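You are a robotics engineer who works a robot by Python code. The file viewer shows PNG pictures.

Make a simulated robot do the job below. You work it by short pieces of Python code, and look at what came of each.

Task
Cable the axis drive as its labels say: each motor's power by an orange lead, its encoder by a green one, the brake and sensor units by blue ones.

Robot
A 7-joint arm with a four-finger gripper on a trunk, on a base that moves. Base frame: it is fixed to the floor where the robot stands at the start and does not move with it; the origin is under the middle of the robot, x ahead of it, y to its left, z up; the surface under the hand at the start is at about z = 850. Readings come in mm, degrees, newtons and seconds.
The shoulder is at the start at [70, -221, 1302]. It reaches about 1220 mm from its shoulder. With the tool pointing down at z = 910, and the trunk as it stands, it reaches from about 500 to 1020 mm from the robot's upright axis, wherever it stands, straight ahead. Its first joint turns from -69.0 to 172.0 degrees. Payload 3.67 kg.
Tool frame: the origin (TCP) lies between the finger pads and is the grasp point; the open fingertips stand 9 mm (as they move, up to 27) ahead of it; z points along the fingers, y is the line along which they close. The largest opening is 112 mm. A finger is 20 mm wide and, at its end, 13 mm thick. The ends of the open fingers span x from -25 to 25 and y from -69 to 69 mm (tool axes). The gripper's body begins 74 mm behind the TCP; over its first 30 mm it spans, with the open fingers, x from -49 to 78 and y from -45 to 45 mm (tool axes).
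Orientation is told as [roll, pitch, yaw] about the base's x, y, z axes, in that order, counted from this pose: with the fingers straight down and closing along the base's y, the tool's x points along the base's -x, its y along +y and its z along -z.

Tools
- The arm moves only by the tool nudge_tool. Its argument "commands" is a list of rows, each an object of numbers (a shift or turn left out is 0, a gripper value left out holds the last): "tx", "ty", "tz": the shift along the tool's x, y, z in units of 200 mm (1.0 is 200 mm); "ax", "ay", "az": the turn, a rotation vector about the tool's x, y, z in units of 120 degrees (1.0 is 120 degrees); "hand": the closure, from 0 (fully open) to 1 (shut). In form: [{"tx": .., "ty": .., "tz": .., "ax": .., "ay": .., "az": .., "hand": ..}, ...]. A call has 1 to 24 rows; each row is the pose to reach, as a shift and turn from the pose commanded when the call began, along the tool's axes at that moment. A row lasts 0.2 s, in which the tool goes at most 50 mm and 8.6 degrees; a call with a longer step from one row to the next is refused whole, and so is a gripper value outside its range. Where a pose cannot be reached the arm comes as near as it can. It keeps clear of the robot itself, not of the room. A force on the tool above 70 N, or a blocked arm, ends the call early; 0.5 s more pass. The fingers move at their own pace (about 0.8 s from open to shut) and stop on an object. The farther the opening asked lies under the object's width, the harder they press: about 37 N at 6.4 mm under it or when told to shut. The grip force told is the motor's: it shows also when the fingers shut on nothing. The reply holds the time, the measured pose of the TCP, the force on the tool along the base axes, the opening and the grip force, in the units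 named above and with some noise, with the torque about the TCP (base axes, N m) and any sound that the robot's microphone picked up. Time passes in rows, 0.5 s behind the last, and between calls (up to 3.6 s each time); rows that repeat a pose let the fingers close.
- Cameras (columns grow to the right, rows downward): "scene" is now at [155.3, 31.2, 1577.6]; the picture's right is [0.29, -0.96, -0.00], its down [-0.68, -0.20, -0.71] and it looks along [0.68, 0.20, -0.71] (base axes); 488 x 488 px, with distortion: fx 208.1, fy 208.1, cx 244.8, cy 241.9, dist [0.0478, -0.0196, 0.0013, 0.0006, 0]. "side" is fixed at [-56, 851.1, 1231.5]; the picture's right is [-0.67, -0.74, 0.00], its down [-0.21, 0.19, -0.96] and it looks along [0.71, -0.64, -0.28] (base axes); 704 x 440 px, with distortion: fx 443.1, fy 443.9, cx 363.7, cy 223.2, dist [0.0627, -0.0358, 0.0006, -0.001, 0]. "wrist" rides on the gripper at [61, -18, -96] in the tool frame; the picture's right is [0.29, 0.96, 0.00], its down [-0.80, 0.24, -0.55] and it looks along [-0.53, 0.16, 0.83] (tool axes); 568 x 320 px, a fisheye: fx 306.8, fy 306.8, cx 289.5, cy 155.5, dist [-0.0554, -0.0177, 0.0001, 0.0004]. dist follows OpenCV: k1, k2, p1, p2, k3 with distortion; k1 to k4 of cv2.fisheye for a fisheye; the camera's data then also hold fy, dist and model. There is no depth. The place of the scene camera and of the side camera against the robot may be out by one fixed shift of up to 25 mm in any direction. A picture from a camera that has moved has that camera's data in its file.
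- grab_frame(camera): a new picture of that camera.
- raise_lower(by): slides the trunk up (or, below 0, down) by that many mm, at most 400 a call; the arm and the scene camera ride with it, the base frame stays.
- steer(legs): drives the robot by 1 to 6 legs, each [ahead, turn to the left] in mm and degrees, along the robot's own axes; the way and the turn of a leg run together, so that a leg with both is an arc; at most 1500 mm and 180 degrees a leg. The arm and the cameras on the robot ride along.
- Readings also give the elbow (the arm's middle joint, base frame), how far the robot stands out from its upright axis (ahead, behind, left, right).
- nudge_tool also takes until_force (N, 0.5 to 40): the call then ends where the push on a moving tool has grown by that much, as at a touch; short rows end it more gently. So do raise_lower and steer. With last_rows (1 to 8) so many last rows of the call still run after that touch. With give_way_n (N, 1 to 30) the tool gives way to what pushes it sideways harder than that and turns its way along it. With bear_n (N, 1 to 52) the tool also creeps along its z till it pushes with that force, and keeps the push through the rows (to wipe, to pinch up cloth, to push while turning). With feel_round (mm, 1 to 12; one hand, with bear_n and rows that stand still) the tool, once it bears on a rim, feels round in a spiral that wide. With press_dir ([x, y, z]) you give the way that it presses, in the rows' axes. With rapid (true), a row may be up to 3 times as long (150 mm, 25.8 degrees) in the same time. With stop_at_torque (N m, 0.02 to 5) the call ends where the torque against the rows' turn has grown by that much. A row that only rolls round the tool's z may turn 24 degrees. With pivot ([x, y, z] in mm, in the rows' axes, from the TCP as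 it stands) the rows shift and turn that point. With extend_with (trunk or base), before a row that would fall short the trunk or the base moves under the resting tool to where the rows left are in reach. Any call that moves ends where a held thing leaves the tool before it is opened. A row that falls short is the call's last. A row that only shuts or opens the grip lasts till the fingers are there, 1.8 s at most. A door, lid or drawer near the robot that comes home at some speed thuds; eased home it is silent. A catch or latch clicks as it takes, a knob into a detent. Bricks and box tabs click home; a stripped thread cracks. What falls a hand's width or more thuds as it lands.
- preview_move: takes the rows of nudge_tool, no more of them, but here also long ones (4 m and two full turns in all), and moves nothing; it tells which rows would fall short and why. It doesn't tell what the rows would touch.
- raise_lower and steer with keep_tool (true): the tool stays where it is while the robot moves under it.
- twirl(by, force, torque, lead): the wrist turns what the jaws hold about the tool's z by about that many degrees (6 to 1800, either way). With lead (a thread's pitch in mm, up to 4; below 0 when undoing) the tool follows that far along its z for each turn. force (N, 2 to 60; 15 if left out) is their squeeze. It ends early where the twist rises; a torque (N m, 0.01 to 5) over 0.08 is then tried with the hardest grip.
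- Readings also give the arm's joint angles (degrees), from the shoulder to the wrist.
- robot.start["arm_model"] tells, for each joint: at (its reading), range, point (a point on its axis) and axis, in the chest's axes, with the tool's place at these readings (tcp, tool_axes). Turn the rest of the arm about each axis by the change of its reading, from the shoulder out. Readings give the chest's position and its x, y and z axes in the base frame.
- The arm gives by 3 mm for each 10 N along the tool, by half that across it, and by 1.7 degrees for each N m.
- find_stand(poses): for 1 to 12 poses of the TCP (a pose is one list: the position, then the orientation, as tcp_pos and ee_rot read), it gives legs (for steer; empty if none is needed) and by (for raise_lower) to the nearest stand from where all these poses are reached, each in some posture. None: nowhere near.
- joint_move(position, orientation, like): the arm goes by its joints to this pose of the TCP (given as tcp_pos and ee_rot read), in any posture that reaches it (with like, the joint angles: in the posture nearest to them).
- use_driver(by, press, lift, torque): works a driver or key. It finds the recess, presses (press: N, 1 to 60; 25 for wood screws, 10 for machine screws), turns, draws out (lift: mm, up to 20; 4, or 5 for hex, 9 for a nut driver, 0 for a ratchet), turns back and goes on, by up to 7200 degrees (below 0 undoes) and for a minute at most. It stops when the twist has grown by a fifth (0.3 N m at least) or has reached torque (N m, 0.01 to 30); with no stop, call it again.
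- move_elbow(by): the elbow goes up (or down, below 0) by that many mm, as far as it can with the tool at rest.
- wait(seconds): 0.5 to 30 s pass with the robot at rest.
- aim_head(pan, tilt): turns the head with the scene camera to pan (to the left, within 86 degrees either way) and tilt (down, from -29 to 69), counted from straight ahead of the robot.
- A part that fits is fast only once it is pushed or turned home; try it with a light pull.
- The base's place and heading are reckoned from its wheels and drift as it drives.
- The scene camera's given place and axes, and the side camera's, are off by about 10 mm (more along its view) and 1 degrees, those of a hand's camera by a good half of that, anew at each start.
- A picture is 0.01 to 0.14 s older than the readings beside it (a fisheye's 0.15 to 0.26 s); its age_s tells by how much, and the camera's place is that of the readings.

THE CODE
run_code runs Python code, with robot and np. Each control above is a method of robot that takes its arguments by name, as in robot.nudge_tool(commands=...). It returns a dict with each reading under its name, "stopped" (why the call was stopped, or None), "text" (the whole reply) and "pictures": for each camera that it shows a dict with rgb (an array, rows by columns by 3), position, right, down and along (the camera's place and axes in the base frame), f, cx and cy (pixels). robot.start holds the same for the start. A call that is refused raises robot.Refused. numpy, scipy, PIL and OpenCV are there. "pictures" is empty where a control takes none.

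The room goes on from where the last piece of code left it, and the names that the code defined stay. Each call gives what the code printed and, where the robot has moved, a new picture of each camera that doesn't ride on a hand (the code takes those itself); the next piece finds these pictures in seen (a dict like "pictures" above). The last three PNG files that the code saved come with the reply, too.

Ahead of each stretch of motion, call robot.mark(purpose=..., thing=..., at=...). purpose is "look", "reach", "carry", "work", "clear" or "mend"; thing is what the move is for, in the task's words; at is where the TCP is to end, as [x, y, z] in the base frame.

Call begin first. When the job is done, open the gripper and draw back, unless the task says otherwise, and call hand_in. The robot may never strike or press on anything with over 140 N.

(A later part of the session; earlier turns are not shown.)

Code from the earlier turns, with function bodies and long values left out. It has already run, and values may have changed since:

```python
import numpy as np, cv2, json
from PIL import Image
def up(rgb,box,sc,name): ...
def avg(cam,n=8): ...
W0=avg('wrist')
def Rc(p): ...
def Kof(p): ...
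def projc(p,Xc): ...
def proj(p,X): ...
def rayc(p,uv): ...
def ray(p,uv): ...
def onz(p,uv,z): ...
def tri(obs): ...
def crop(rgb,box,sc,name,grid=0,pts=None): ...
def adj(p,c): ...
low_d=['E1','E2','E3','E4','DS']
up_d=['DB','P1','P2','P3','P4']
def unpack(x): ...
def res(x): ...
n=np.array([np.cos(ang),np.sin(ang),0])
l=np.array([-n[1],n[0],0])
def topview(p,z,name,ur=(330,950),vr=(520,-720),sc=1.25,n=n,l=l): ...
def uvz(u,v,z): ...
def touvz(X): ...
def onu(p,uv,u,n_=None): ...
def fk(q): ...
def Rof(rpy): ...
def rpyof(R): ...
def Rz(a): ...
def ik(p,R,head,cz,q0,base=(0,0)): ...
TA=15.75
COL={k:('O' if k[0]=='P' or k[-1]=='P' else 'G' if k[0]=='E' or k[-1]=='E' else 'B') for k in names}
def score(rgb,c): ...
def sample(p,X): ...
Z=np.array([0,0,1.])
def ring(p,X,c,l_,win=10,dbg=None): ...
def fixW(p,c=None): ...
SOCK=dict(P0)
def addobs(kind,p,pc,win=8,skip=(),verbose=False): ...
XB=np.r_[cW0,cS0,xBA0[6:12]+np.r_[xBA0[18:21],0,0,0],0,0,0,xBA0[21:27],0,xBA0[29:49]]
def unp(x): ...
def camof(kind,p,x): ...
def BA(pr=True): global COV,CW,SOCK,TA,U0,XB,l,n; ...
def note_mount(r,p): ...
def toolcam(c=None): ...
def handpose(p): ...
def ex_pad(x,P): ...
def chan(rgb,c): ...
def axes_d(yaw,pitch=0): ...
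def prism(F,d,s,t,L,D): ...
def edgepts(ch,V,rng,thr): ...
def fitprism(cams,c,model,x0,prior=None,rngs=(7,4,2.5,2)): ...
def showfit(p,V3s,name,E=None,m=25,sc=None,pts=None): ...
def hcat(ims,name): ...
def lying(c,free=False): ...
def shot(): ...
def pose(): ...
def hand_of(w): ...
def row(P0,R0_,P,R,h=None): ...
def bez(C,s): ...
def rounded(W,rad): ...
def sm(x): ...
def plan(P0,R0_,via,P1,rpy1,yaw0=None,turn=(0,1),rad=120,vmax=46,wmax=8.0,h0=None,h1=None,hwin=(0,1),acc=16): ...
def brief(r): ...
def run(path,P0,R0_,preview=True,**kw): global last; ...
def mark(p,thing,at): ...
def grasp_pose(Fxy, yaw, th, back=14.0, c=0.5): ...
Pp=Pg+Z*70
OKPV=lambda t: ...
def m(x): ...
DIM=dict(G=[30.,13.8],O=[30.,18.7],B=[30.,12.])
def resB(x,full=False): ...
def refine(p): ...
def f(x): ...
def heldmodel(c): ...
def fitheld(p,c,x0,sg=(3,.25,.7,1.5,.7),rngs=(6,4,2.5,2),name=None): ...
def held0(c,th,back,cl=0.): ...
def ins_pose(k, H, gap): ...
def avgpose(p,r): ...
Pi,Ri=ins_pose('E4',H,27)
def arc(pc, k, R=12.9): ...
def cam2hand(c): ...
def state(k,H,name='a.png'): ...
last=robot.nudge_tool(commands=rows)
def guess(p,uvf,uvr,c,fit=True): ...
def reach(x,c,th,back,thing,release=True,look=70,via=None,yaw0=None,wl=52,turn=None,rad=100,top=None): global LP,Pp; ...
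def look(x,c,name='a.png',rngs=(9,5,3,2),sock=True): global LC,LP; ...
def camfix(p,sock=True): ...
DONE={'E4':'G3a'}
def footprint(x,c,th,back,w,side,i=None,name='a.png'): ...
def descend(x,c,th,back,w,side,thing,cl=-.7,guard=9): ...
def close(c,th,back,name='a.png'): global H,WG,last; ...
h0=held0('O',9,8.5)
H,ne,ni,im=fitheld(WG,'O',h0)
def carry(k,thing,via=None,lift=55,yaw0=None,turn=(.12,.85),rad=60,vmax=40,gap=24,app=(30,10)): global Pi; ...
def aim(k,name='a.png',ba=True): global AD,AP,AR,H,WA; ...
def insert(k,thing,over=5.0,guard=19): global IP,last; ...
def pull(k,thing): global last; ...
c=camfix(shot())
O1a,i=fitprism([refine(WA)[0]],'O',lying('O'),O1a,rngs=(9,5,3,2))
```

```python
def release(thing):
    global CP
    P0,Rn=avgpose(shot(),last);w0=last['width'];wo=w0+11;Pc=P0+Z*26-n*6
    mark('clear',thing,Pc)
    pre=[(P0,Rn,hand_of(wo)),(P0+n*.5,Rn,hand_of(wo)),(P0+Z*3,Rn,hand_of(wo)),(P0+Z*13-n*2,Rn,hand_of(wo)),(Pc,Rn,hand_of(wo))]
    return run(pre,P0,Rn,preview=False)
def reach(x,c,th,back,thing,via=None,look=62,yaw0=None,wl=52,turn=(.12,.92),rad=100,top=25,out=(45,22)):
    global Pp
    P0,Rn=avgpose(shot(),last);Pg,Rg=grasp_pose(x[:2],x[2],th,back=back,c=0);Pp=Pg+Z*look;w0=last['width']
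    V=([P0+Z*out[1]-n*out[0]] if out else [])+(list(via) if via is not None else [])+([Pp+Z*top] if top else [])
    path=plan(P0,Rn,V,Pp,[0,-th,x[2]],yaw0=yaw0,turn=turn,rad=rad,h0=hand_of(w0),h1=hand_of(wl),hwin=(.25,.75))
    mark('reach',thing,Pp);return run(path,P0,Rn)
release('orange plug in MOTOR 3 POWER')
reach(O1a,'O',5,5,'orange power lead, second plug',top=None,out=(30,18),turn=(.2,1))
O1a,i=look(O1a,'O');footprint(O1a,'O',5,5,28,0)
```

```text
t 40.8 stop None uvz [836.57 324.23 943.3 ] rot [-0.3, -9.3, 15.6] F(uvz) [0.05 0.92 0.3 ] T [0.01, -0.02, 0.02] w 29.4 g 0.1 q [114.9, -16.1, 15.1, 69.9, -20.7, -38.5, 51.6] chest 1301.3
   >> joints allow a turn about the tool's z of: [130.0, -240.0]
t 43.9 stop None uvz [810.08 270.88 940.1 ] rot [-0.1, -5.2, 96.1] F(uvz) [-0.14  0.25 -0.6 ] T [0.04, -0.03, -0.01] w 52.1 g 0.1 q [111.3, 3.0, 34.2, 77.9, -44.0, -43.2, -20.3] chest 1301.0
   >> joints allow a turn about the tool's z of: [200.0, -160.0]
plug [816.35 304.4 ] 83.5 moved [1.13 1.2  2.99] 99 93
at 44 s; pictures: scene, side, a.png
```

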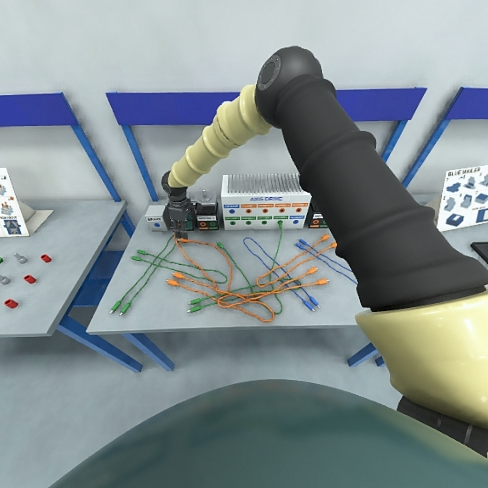

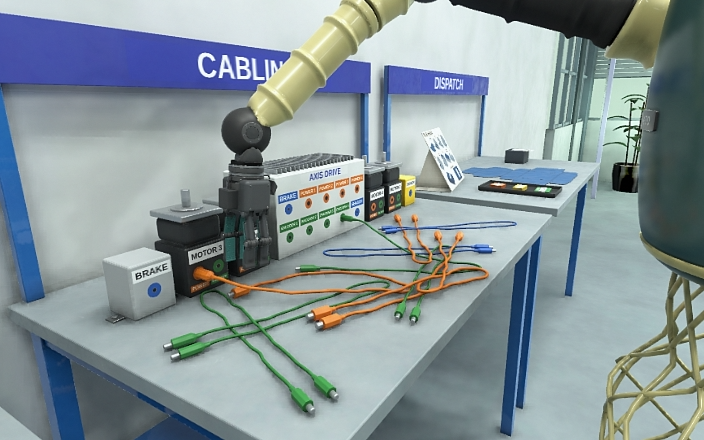

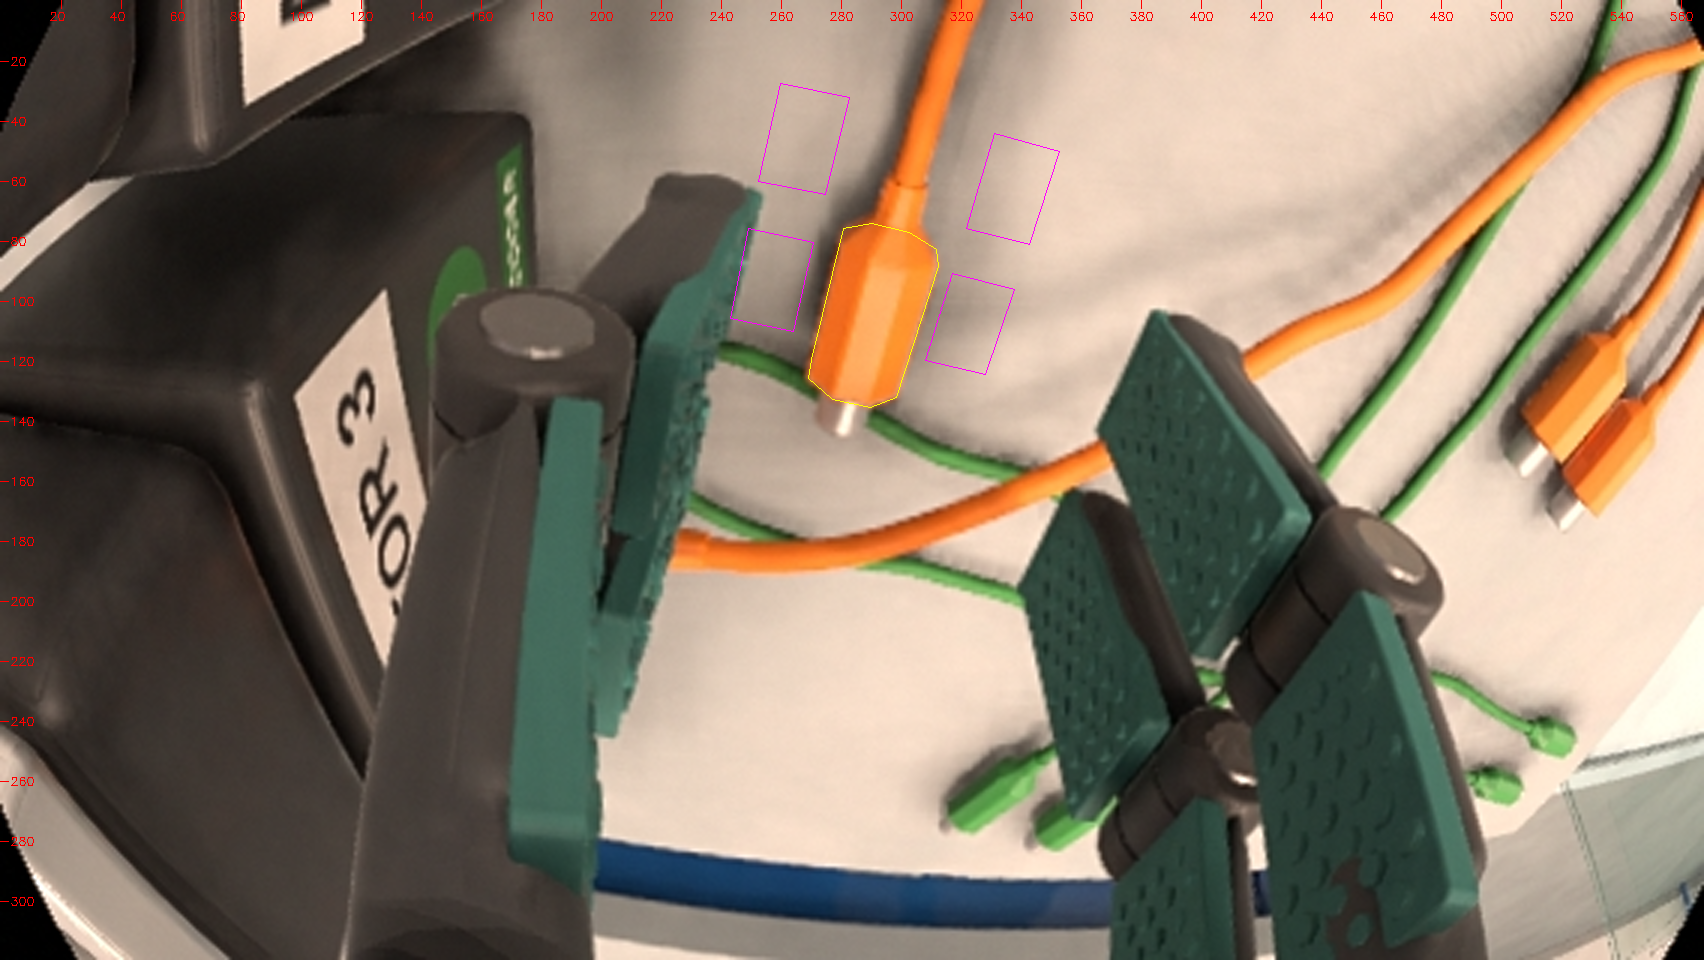

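```python
r=descend(O1a,'O',5,8,27,0,'orange power lead, second plug',cl=-.2)
if not r['stopped']:
    close('O',5,8,'b.png')
    P0=np.array(last['tcp_pos'])
    def carry(k,thing,via=None,lift=(0,0,55),yaw0=None,turn=(.12,.85),rad=60,vmax=40,gap=24,app=(30,10)):
        global Pi
        P0,Rn=avgpose(WG,last);Pi,Ri=ins_pose(k,H,gap);Pi=Pi+Z*1.8
        V=[P0+uvz(*lift)]+(list(via) if via is not None else [])+[Pi-n*app[0]+Z*app[1]]
        path=plan(P0,Rn,V,Pi,rpyof(Ri),yaw0=yaw0,turn=turn,rad=rad,vmax=vmax,acc=12)
        mark('carry',thing,Pi);return run(path,P0,Rn)
    if 17<last['width']<20:
        carry('P3','orange power lead to POWER 3',lift=(-10,-35,125),rad=90,app=(45,15))
        aim('P3')
```

```text
t 47.0 stop None uvz [812.65 269.64 879.7 ] rot [0.1, -4.8, 98.8] F(uvz) [-0.09  0.44 -0.2 ] T [-0.02, -0.06, 0.04] w 26.6 g 0.1 q [106.3, 1.8, 32.9, 74.7, -44.9, -41.4, -23.4] chest 1300.9
   >> joints allow a turn about the tool's z of: [240.0, -160.0]
z err 0.4253717035948057
t 47.5 stop None uvz [812.87 269.69 879.5 ] rot [0.1, -4.9, 99.2] F(uvz) [-0.4 -0.3 -1.1] T [0.02, -0.02, -0.01] w 18.5 g 37.1 q [106.2, 1.9, 33.1, 74.6, -44.9, -41.5, -24.0] chest 1300.9
   >> mean force: [0.18, -0.3, 0.11]
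   >> joints allow a turn about the tool's z of: [240.0, -160.0]
held [-33.13   0.04  23.3    4.32   0.39] expected [-33.38   0.    23.37   5.     0.  ] 47 47
t 51.6 stop None uvz [ 822.16 -157.99  989.8 ] rot [0.0, -4.4, 14.9] F(uvz) [ 0.43  1.54 -0.6 ] T [-0.01, 0.02, -0.03] w 18.7 g 36.8 q [132.4, 18.9, -0.1, 102.3, -28.9, -27.0, 27.3] chest 1300.6
   >> joints allow a turn about the tool's z of: [220.0, -230.0]
sockets ['DB', 'P4', 'E1', 'DS', 'M4P', 'M4E'] corr [-0.5   0.93 -0.97  0.02  0.05  0.03]
held [-32.95   0.13  23.22   3.77   0.55] change [ 0.18  0.09 -0.08 -0.55  0.17] 44 44 arc (array([0.01, 0.06]), 63, 63)
to go (u,v,z) [26.95  0.19 -1.12] rot [ 0.04 -4.36 14.93] want [0, np.float64(-3.77098897643704), np.float64(15.05375666608088)]
at 52 s; pictures: scene, side, b.png, a.png
```

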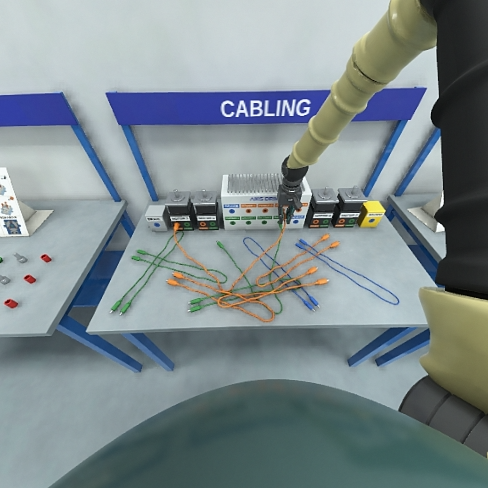

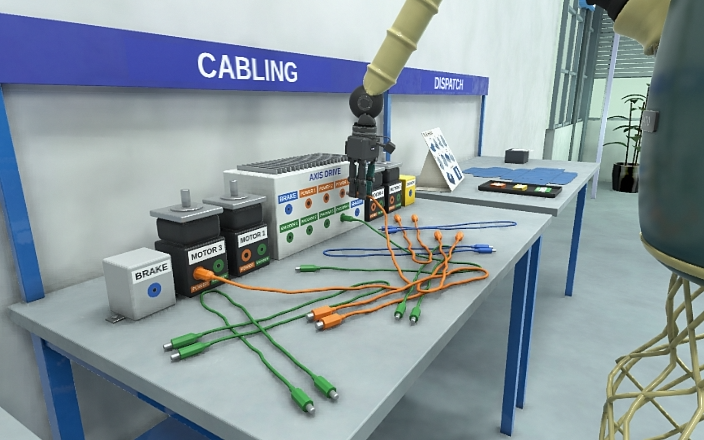

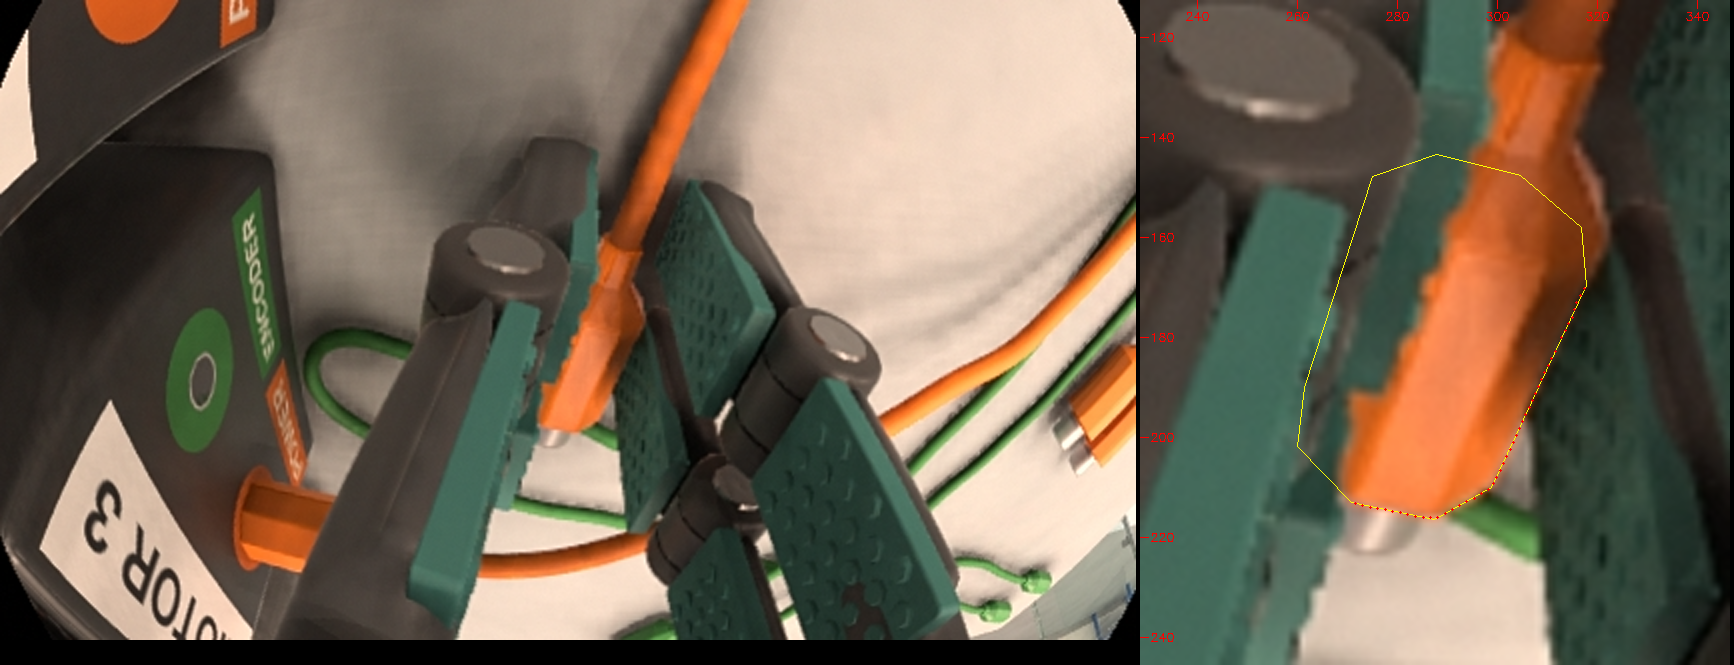

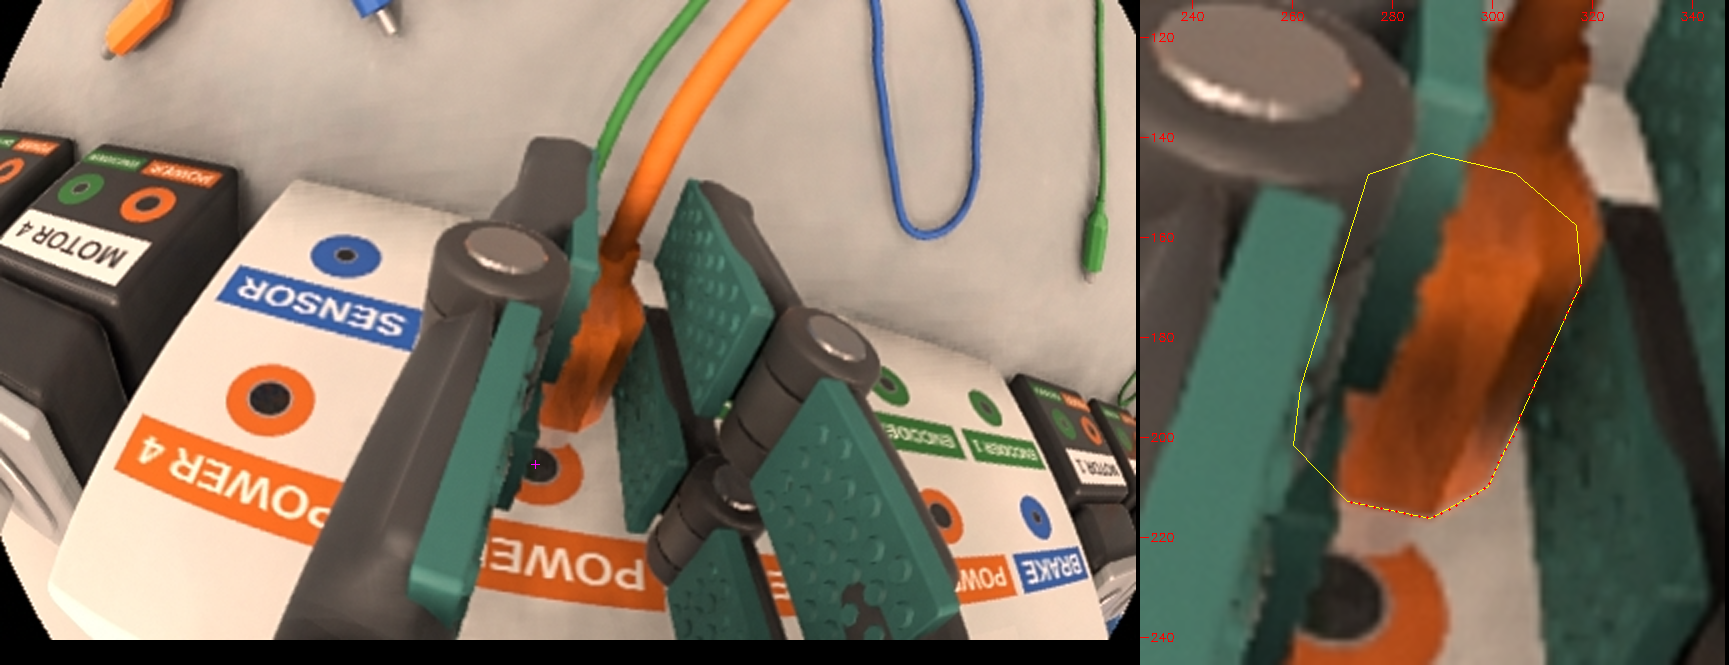

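```python
BIAS=np.array([0,-.15,.7])
def insert(k,thing,over=4.5,guard=19):
    global last,IP
    D=AD+uvz(*BIAS);gap=D@n;lat=D-n*gap
    st=[3.,7.]+list(np.arange(10.,gap+over-1,1.8))+[gap+over]
    rows=[row(AP,AR,AP+n*s+lat*min(1,s/7),AR) for s in st]
    mark('work',thing,AP+D)
    last=robot.nudge_tool(commands=rows,until_force=guard);brief(last)
    p,c,P,R,H2,F=state(k,H);IP=(P,R,F);return 'snap' in last['text'] or 'click' in last['text']
def pull(k,thing):
    global last
    P,R,F=IP;f=max(0,-(np.array(last['contact_force'])@n));s=.37*f+2.2
    mark('work',thing+', light pull',P-n*1)
    last=robot.nudge_tool(commands=[row(P,R,P-n*a,R) for a in (s*.5,s,s,s)]);brief(last)
    print('mean force uvz',touvz(np.array(last['mean force']))[0])
    p,c,P2,R2,H2,F2=state(k,H)
    return P2,F2
if insert('P3','orange plug into POWER 3'): pull('P3','orange plug in POWER 3')
```

```text
t 54.8 stop None uvz [ 849.36 -156.7   988.5 ] rot [0.0, -3.5, 14.9] F(uvz) [-12.45  -1.09  -3.5 ] T [-0.1, 0.34, -0.04] w 18.2 g 36.8 q [130.2, 20.1, 1.8, 97.5, -29.0, -30.9, 26.4] chest 1301.0
   >> joints allow a turn about the tool's z of: [210.0, -220.0]
   >> heard: snap
seen ['M1P', 'M1E', 'DB', 'P1', 'P4', 'E1', 'E2', 'DS', 'M4P', 'M4E'] held [-32.96   0.13  23.2    3.67   0.62] 24 24 front-socket [-1.54  0.19  0.35] rot [-0.02 -3.47 14.93]
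t 55.7 stop None uvz [ 849.11 -156.84  988.  ] rot [0.1, -4.2, 15.0] F(uvz) [ 0.74  0.42 -2.  ] T [0.01, 0.06, 0.05] w 18.2 g 36.9 q [130.6, 20.0, 1.4, 98.2, -29.2, -29.7, 26.5] chest 1301.8
   >> mean force: [0.32, 0.14, -1.43]
   >> joints allow a turn about the tool's z of: [220.0, -220.0]
mean force uvz [ 0.35  0.05 -1.43]
seen ['M1P', 'M1E', 'DB', 'P1', 'P4', 'E1', 'E2', 'DS', 'M4P', 'M4E'] held [-32.92   0.14  23.2    3.74   0.57] 21 18 front-socket [-0.29  0.17  0.28] rot [ 0.1  -4.19 15.05]
at 56 s; pictures: scene, side, a.png
```

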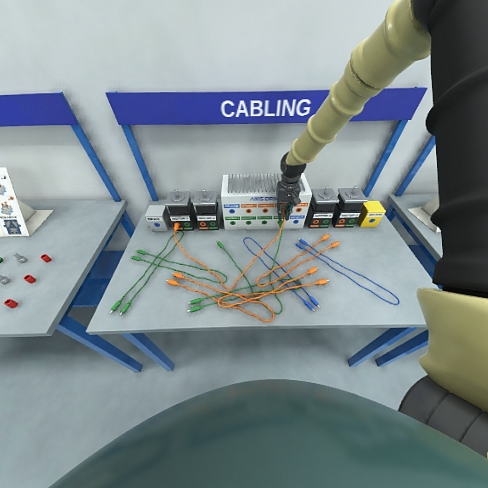

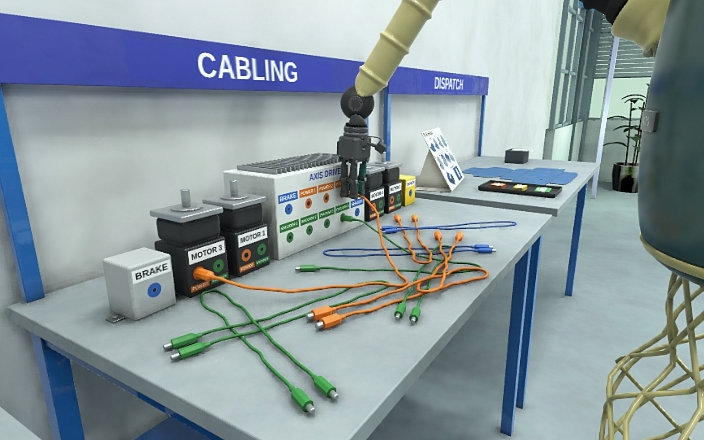

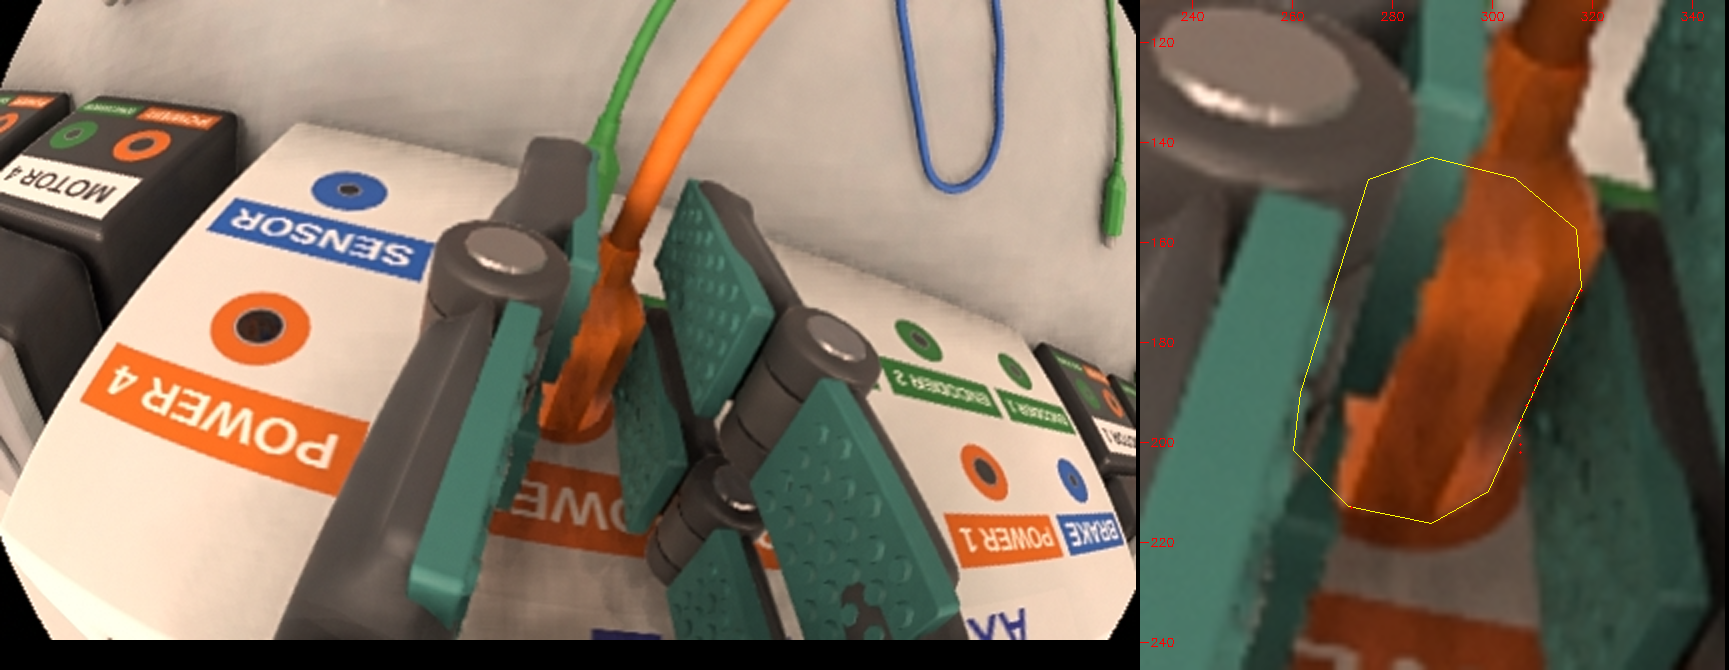

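```python
P,R,F=IP
last=robot.nudge_tool(commands=[row(P,R,P-n*1.6,R)]*3);brief(last);print('mean',touvz(np.array(last['mean force']))[0])
p,c,P2,R2,H2,F2=state('P3',H,None)
def pull(k,thing):
    global last
    P,R,F=IP;f=max(0,-(np.array(last['contact_force'])@n));s=.37*f+3.4
    mark('work',thing+', light pull',P-n*1)
    last=robot.nudge_tool(commands=[row(P,R,P-n*a,R) for a in (s*.5,s,s,s)]);brief(last)
    print('mean force uvz',touvz(np.array(last['mean force']))[0])
    p,c,P2,R2,H2,F2=state(k,H)
    return (F2-SOCK[k])@n>-1.8
if (F2-SOCK['P3'])@n>-1.8:
    DONE['P3']='O1a'
    W0c=camof('W0',W0,XB);DIM['B']=[30.4,12.]
    B1b=guess(W0c,(371,104),(361.5,92),'B');B1a=guess(W0c,(356,115),(348,103),'B')
    release('orange plug in POWER 3')
    reach(B1b,'B',3,6,'blue sensor lead, first plug',via=[uvz(760,-235,1020)],top=None,out=(30,15),turn=(.1,.9))
    B1b,i=look(B1b,'B');footprint(B1b,'B',3,6,22,1)
    x,i=fitprism([LC],'B',lying('B',True),[*B1b,30.4,12],rngs=(3,2,2));print(x,i['n'],i['inl'])
```

```text
t 56.4 stop None uvz [ 847.58 -157.13  988.2 ] rot [0.2, -4.5, 15.0] F(uvz) [ 6.33 -1.14 -1.6 ] T [0.05, -0.04, -0.04] w 18.2 g 36.8 q [130.7, 19.8, 1.2, 98.5, -29.2, -29.2, 26.9] chest 1301.2
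   >> mean force: [6.92, 1.8, -2.42]
   >> joints allow a turn about the tool's z of: [220.0, -220.0]
mean [ 7.15 -0.13 -2.42]
seen ['M1P', 'M1E', 'DB', 'P1', 'P4', 'E1', 'E2', 'DS', 'M4P', 'M4E'] held [-32.9    0.17  23.11   3.54   0.71] 16 13 front-socket [-0.4   0.14  0.34] rot [ 0.11 -4.52 14.94]
guess [ 779.81 -221.54] 43.87225528743529 25 25
guess [ 804.16 -244.79] 39.91342314995402 25 25
t 59.0 stop None uvz [ 838.22 -157.53 1014.4 ] rot [0.2, -4.5, 14.9] F(uvz) [ 0.15  0.17 -0.4 ] T [-0.01, -0.02, -0.04] w 29.1 g 0.1 q [133.7, 19.6, 0.7, 100.3, -28.7, -30.3, 26.7] chest 1300.7
   >> joints allow a turn about the tool's z of: [210.0, -220.0]
t 61.6 stop None uvz [ 758.32 -246.2   941.  ] rot [-0.1, -2.8, 59.6] F(uvz) [-0.38 -1.35  0.4 ] T [0.02, -0.01, 0.01] w 51.3 g 0.0 q [133.4, 33.3, -0.7, 109.2, -50.3, -25.7, -7.6] chest 1300.8
   >> joints allow a turn about the tool's z of: [280.0, -180.0]
sockets ['E3', 'M4P', 'M4E'] corr [ 0.19  1.02 -0.51 -0.02  0.    0.03]
plug [ 780.14 -220.97] 41.4 moved [ 0.17  0.63 -2.49] 81 63
[810.61  -3.29  57.26  30.73  12.73] 83 77
at 62 s; pictures: scene, side, a.png
```

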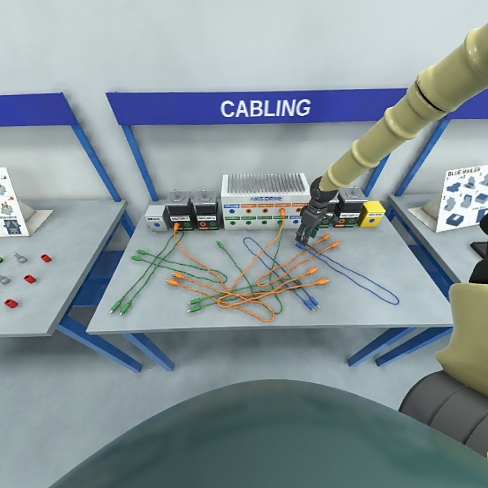

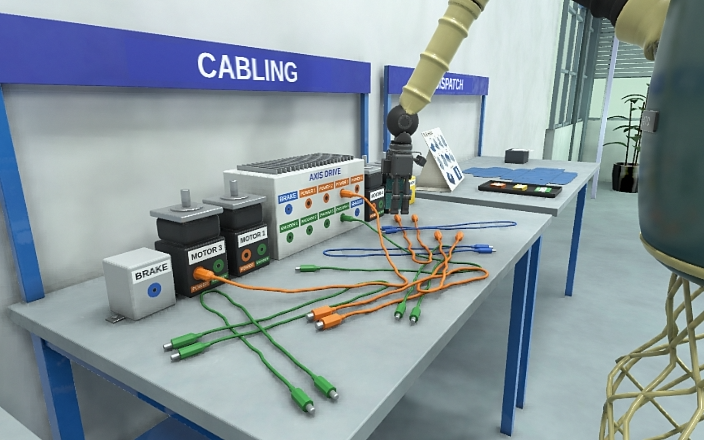

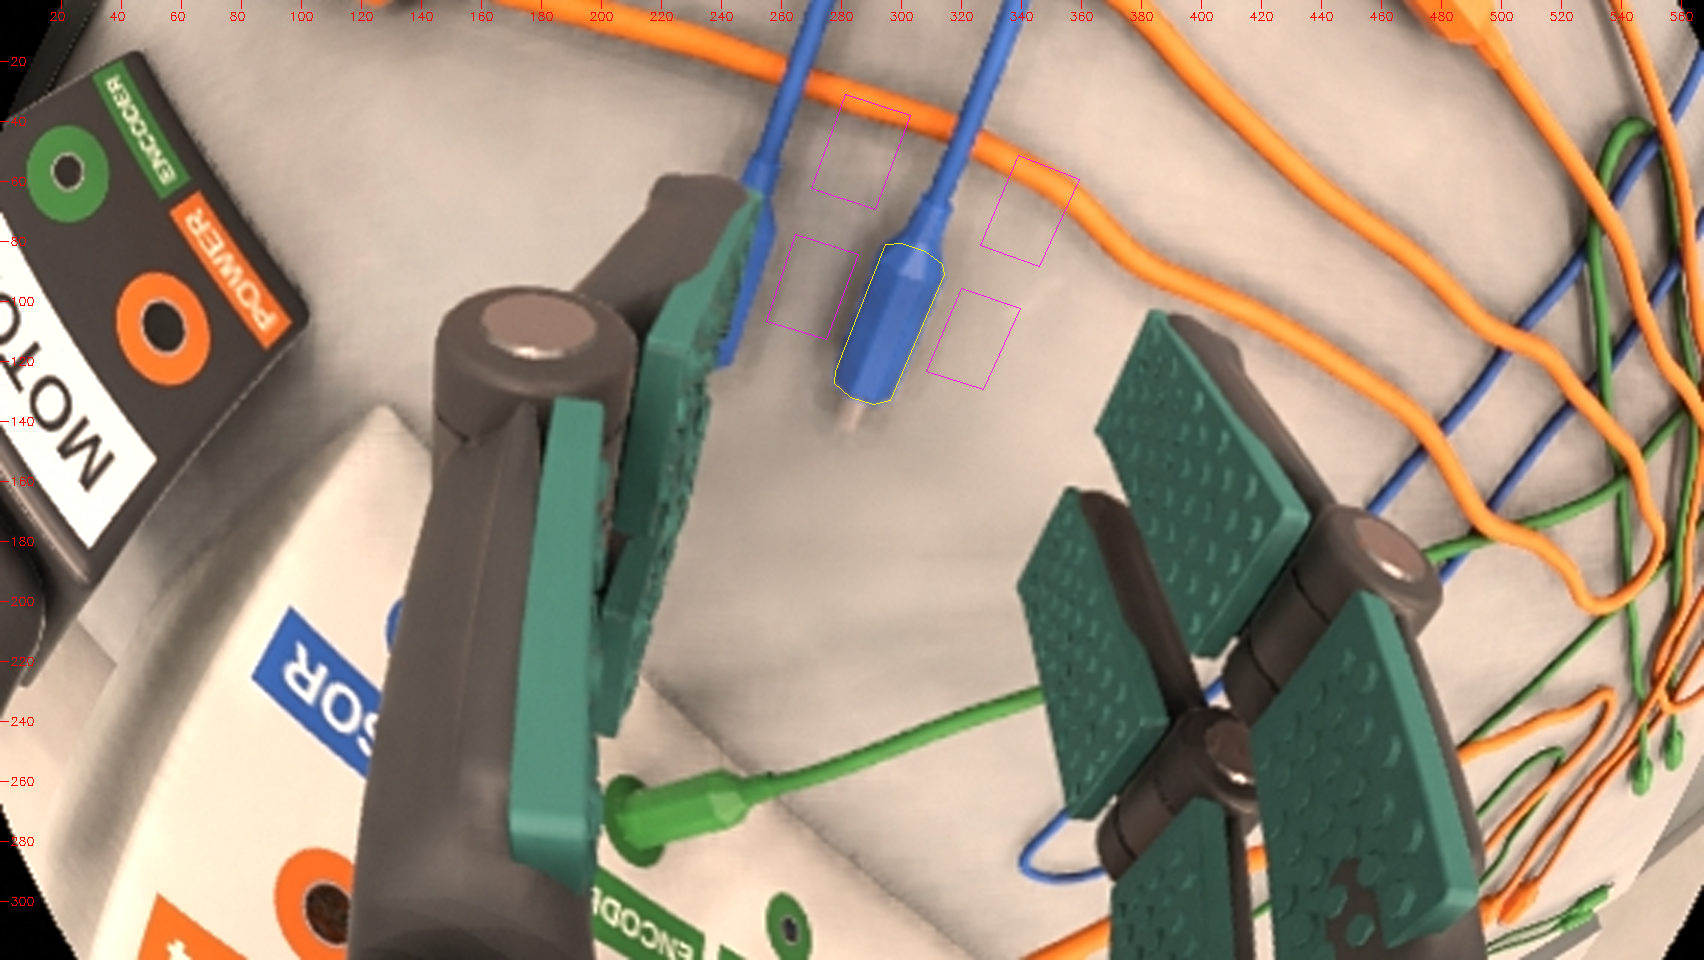

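```python
DIM['B']=[30.6,12.7];B1b=x[:3]
def descend(x,c,th,back,w,side,thing,cl=-.4,guard=9,slide=(0,0)):
    P0,Rn=cam2hand(LC);Pg,Rg=grasp_pose(x[:2],x[2],th,back=back,c=cl);Pg=Pg+Rg[:,1]*side
    d,s,t=axes_d(x[2]);off=d*slide[0]+s*slide[1];sl=np.linalg.norm(off)>0
    h=P0[2]-Pg[2];zs=[z for z in np.arange(h-5,7,-5.)]+([5,2.5,1.3] if sl else [5,2.2,0]);path=[];e0=rpyof(Rn);e1=np.array([0,-th,x[2]]);e0[2]+=360*np.round((e1[2]-e0[2])/360)
    for z in zs:
        f=sm((h-z)/(h-26));P=P0+(Pg+off-P0)*f;P[2]=Pg[2]+z;path.append((P,Rof(e0+(e1-e0)*f),hand_of(last['width']+(w-last['width'])*min(1,(h-z)/(h-36)))))
    if sl:
        m=int(np.ceil(np.linalg.norm(off)/4))
        for j in range(1,m+1): path.append((Pg+off*(1-j/m)+Z*(1.3 if j<m else 0),Rg,hand_of(w)))
    mark('reach',thing,Pg);r=run(path,P0,Rn,until_force=guard);print('z err',r['tcp_pos'][2]-Pg[2]);return r
def close(c,th,back,name='a.png'):
    global last,H,WG,H0
    last=robot.nudge_tool(commands=[dict(hand=1.0)]);brief(last)
    WG=shot();H0=np.array(held0(c,th,back));H,ne,ni,im=fitheld(WG,c,H0,sg=(3,.25,.6,.8,.35));print('held',H,'expected',H0,ne,ni)
    hcat([crop(WG['rgb'],(0,0,568,320),2,None),im],name)
    return abs(last['width']-DIM[c][1]-.3)<1.2
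def aim(k,name='a.png',ba=True):
    global AP,AR,AD,H,WA
    WA=p=shot()
    if ba:
        addobs('W',p,fixW(p),win=5,skip=list(DONE)+[k]);BA(False)
    c=camfix(p);a=arc(c,k,12.8 if k in low_d+up_d+['UB','US'] else 13.15)
    off=a[0] if a and a[1]>=22 and np.linalg.norm(a[0])<2.5 else np.zeros(2)
    H2,ne,ni,im=fitheld(p,COL[k],np.r_[H[0],H0[1:]],sg=(2,.25,.6,.8,.35));print('held',H2,'change',H2-H,ne,ni,'arc',a[:3] if a else None);H=H2
    AP,AR=cam2hand(c);F=AP+AR@H[:3];AD=SOCK[k]+off[0]*l+off[1]*Z-F
    print('to go (u,v,z)',touvz(AD)[0],'rot',rpyof(AR),'want',np.array([0,-H[3],TA-H[4]]))
    hcat([crop(p['rgb'],(0,0,568,320),2,None,0,proj(c,np.array([SOCK[k]]))),im],name)
r=descend(B1b,'B',3,4.5,22,1,'blue sensor lead, first plug',slide=(9,0))
if not r['stopped']: print(close('B',3,4.5))
```

```text
t 65.5 stop None uvz [ 754.59 -239.87  878.4 ] rot [0.3, -3.1, 56.8] F(uvz) [ 0.73 -0.72  0.3 ] T [-0.01, 0.01, -0.01] w 22.3 g 0.1 q [126.2, 31.6, -0.3, 107.2, -50.8, -19.8, -3.7] chest 1302.1
   >> joints allow a turn about the tool's z of: [280.0, -180.0]
z err 0.1291518416510371
t 66.0 stop None uvz [ 754.94 -240.48  878.1 ] rot [0.3, -3.1, 56.8] F(uvz) [ 0.41 -0.01 -0.5 ] T [-0.01, 0.02, 0.0] w 13.0 g 36.5 q [126.1, 31.7, -0.2, 107.1, -50.8, -19.9, -3.7] chest 1302.0
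   >> mean force: [0.24, 0.04, 0.9]
   >> joints allow a turn about the tool's z of: [280.0, -180.0]
held [-29.13  -0.05  23.99   3.34  -0.19] expected [-29.69   0.    23.91   3.     0.  ] 18 16
True
at 66 s; pictures: scene, side, a.png
```

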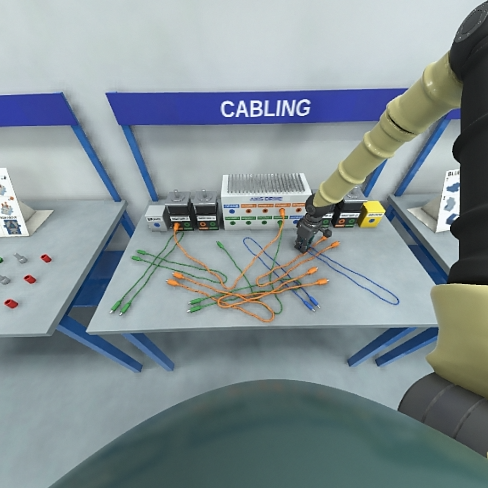

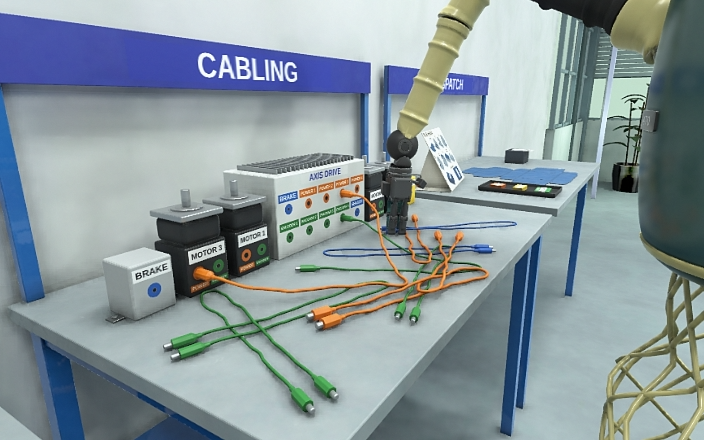

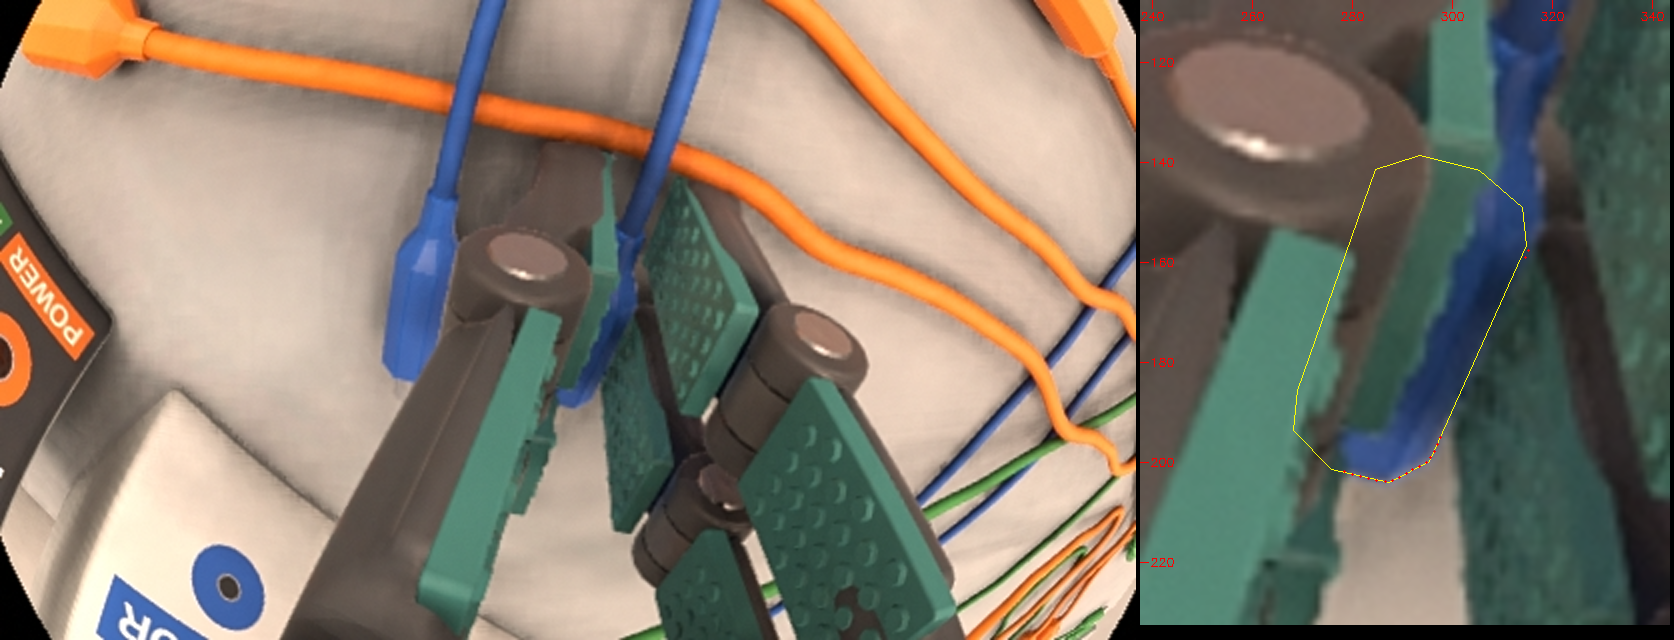

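```python
carry('US','blue lead to the SENSOR unit',lift=(-15,-20,130),via=[uvz(760,-520,1000)],rad=90,app=(45,15),turn=(.15,.8))
aim('US')
```

```text
t 70.4 stop None uvz [ 829.8 -578.7  920.1] rot [-0.2, -3.5, 16.0] F(uvz) [-0.67 -0.54 -0.9 ] T [0.05, 0.0, 0.0] w 13.0 g 37.0 q [133.8, 53.1, -10.6, 82.7, -39.1, -37.6, -3.0] chest 1301.9
   >> joints allow a turn about the tool's z of: [240.0, -180.0]
sockets ['DS', 'M4P', 'M4E'] corr [ 0.46 -0.06  0.02 -0.   -0.01 -0.03]
held [-29.17  -0.02  23.94   3.31  -0.18] change [-0.05  0.03 -0.05 -0.04  0.01] 18 16 arc (array([0.62, 0.43]), 23, 23)
to go (u,v,z) [21.72 -3.26 -3.72] rot [-0.28 -3.51 15.99] want [ 0.   -3.31 15.75]
at 70 s; pictures: scene, side, a.png
```

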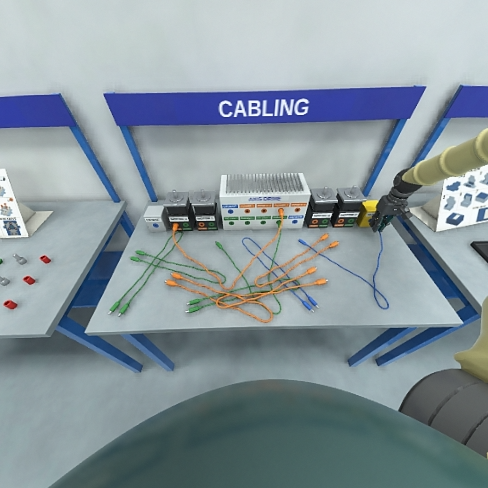

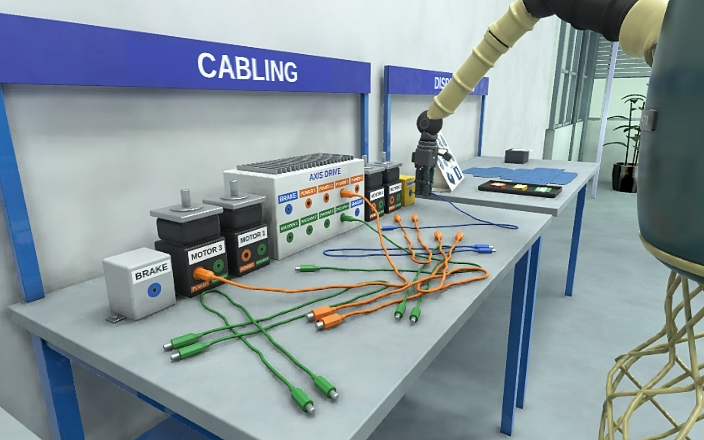

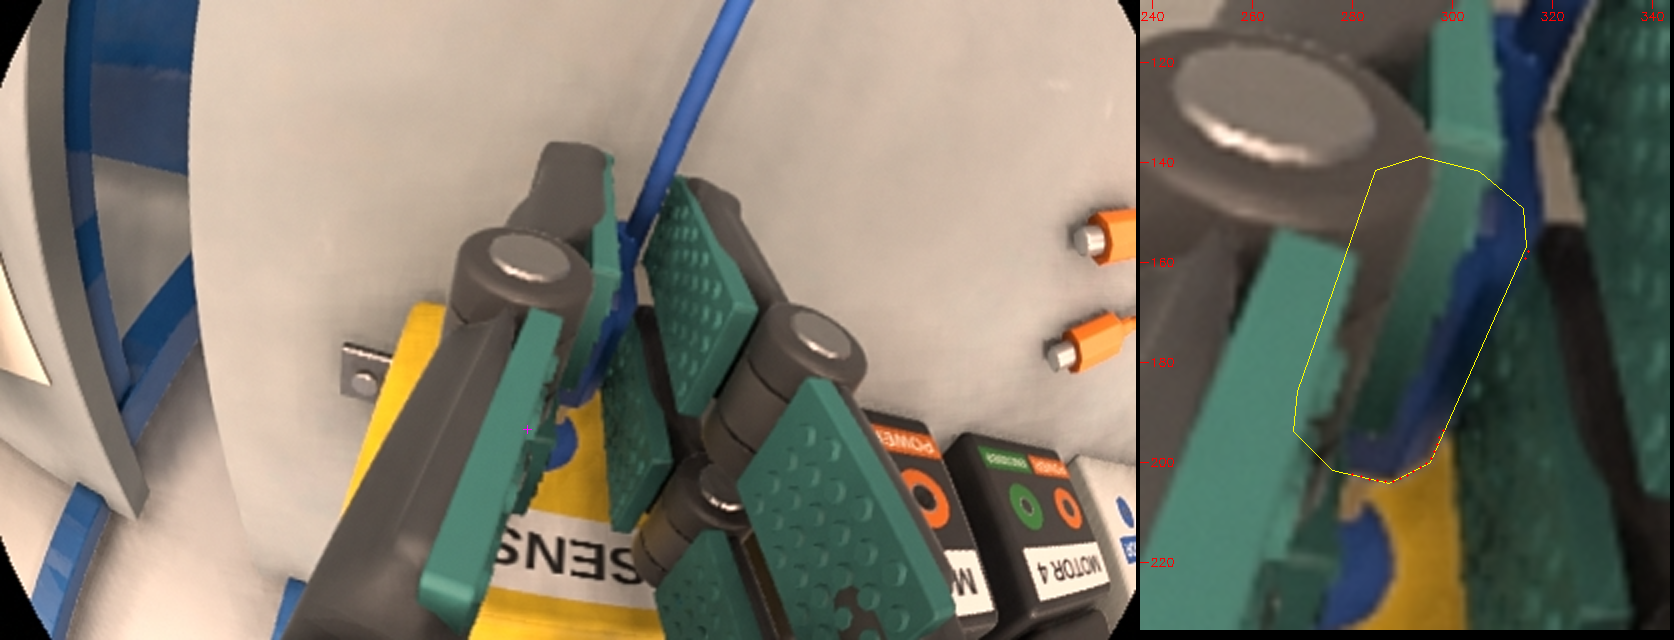

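```python
print(last['text'])
old=AD.copy();aim('US',ba=False);print(AD-old,WA['age_s'])
c=camfix(WA);g=np.arange(-22,22,.1);A,B=np.meshgrid(-g,-g);im=np.nan_to_num(sample(c,SOCK['US']+A[...,None]*l+B[...,None]*Z)).astype(np.uint8).copy()
cv2.circle(im,(220,220),128,(255,0,255),1);Image.fromarray(im).save('b.png');print(arc(c,'US',12.8)[3].T)
print(XB[21:28],np.sqrt(np.diag(COV))[21:28])
```

```text
time: 70.4
tcp_pos: [954.9, -334.1, 920.1]
ee_rot: [-0.2, -3.5, 16.0]
contact_force: [-0.5, -0.7, -0.9]
torque: [0.05, 0.0, 0.0]
width: 13.0
grasp_force: 37.0
joint angles: [133.8, 53.1, -10.6, 82.7, -39.1, -37.6, -3.0]
elbow: [603.6, -384.3, 1488.3]
joints allow a turn about the tool's z of: [240.0, -180.0]
trunk travel left (down, up): [-749.0, 91.0]
robot x, y, heading: [-0.1, -0.6, 31.2]
stands out: [696.0, 280.0, 300.0, 837.0]
chest position: [5.0, -6.5, 1301.9]
chest axes: [[0.8546, 0.5192, -0.0002], [-0.5192, 0.8546, 0.0059], [0.0033, -0.005, 1.0]]
head pan, tilt: [-16.0, 47.0]
sockets ['DS', 'M4P', 'M4E'] corr [ 0.46 -0.06  0.02 -0.   -0.01 -0.03]
held [-29.15  -0.01  23.94   3.32  -0.21] change [ 0.02  0.01 -0.    0.02 -0.02] 18 17 arc (array([0.61, 0.47]), 24, 24)
to go (u,v,z) [21.74 -3.27 -3.69] rot [-0.28 -3.51 15.99] want [ 0.   -3.32 15.77]
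[ 0.02 -0.01  0.04] 0.21
sockets ['DS', 'M4P', 'M4E'] corr [ 0.46 -0.06  0.02 -0.   -0.01 -0.03]
[[13.43 13.44 13.44 13.4  13.29 13.12 12.95 12.79 12.61 12.44 12.25 12.02 11.78 11.5  11.17 10.83 12.44 12.64 12.81 12.95 13.1  13.21 13.31 13.38]
 [ 0.    0.59  1.18  1.76  2.34  2.91  3.47  4.03  4.59  5.15  5.71  6.26  6.8   7.32  7.82  8.31 -4.53 -3.99 -3.43 -2.87 -2.31 -1.74 -1.16 -0.58]]
[ 15.56 883.51 894.3  896.96 967.11 893.71  -0.01] [0.1  0.73 0.84 0.86 0.84 1.02 0.24]
at 70 s; pictures: a.png, b.png
```

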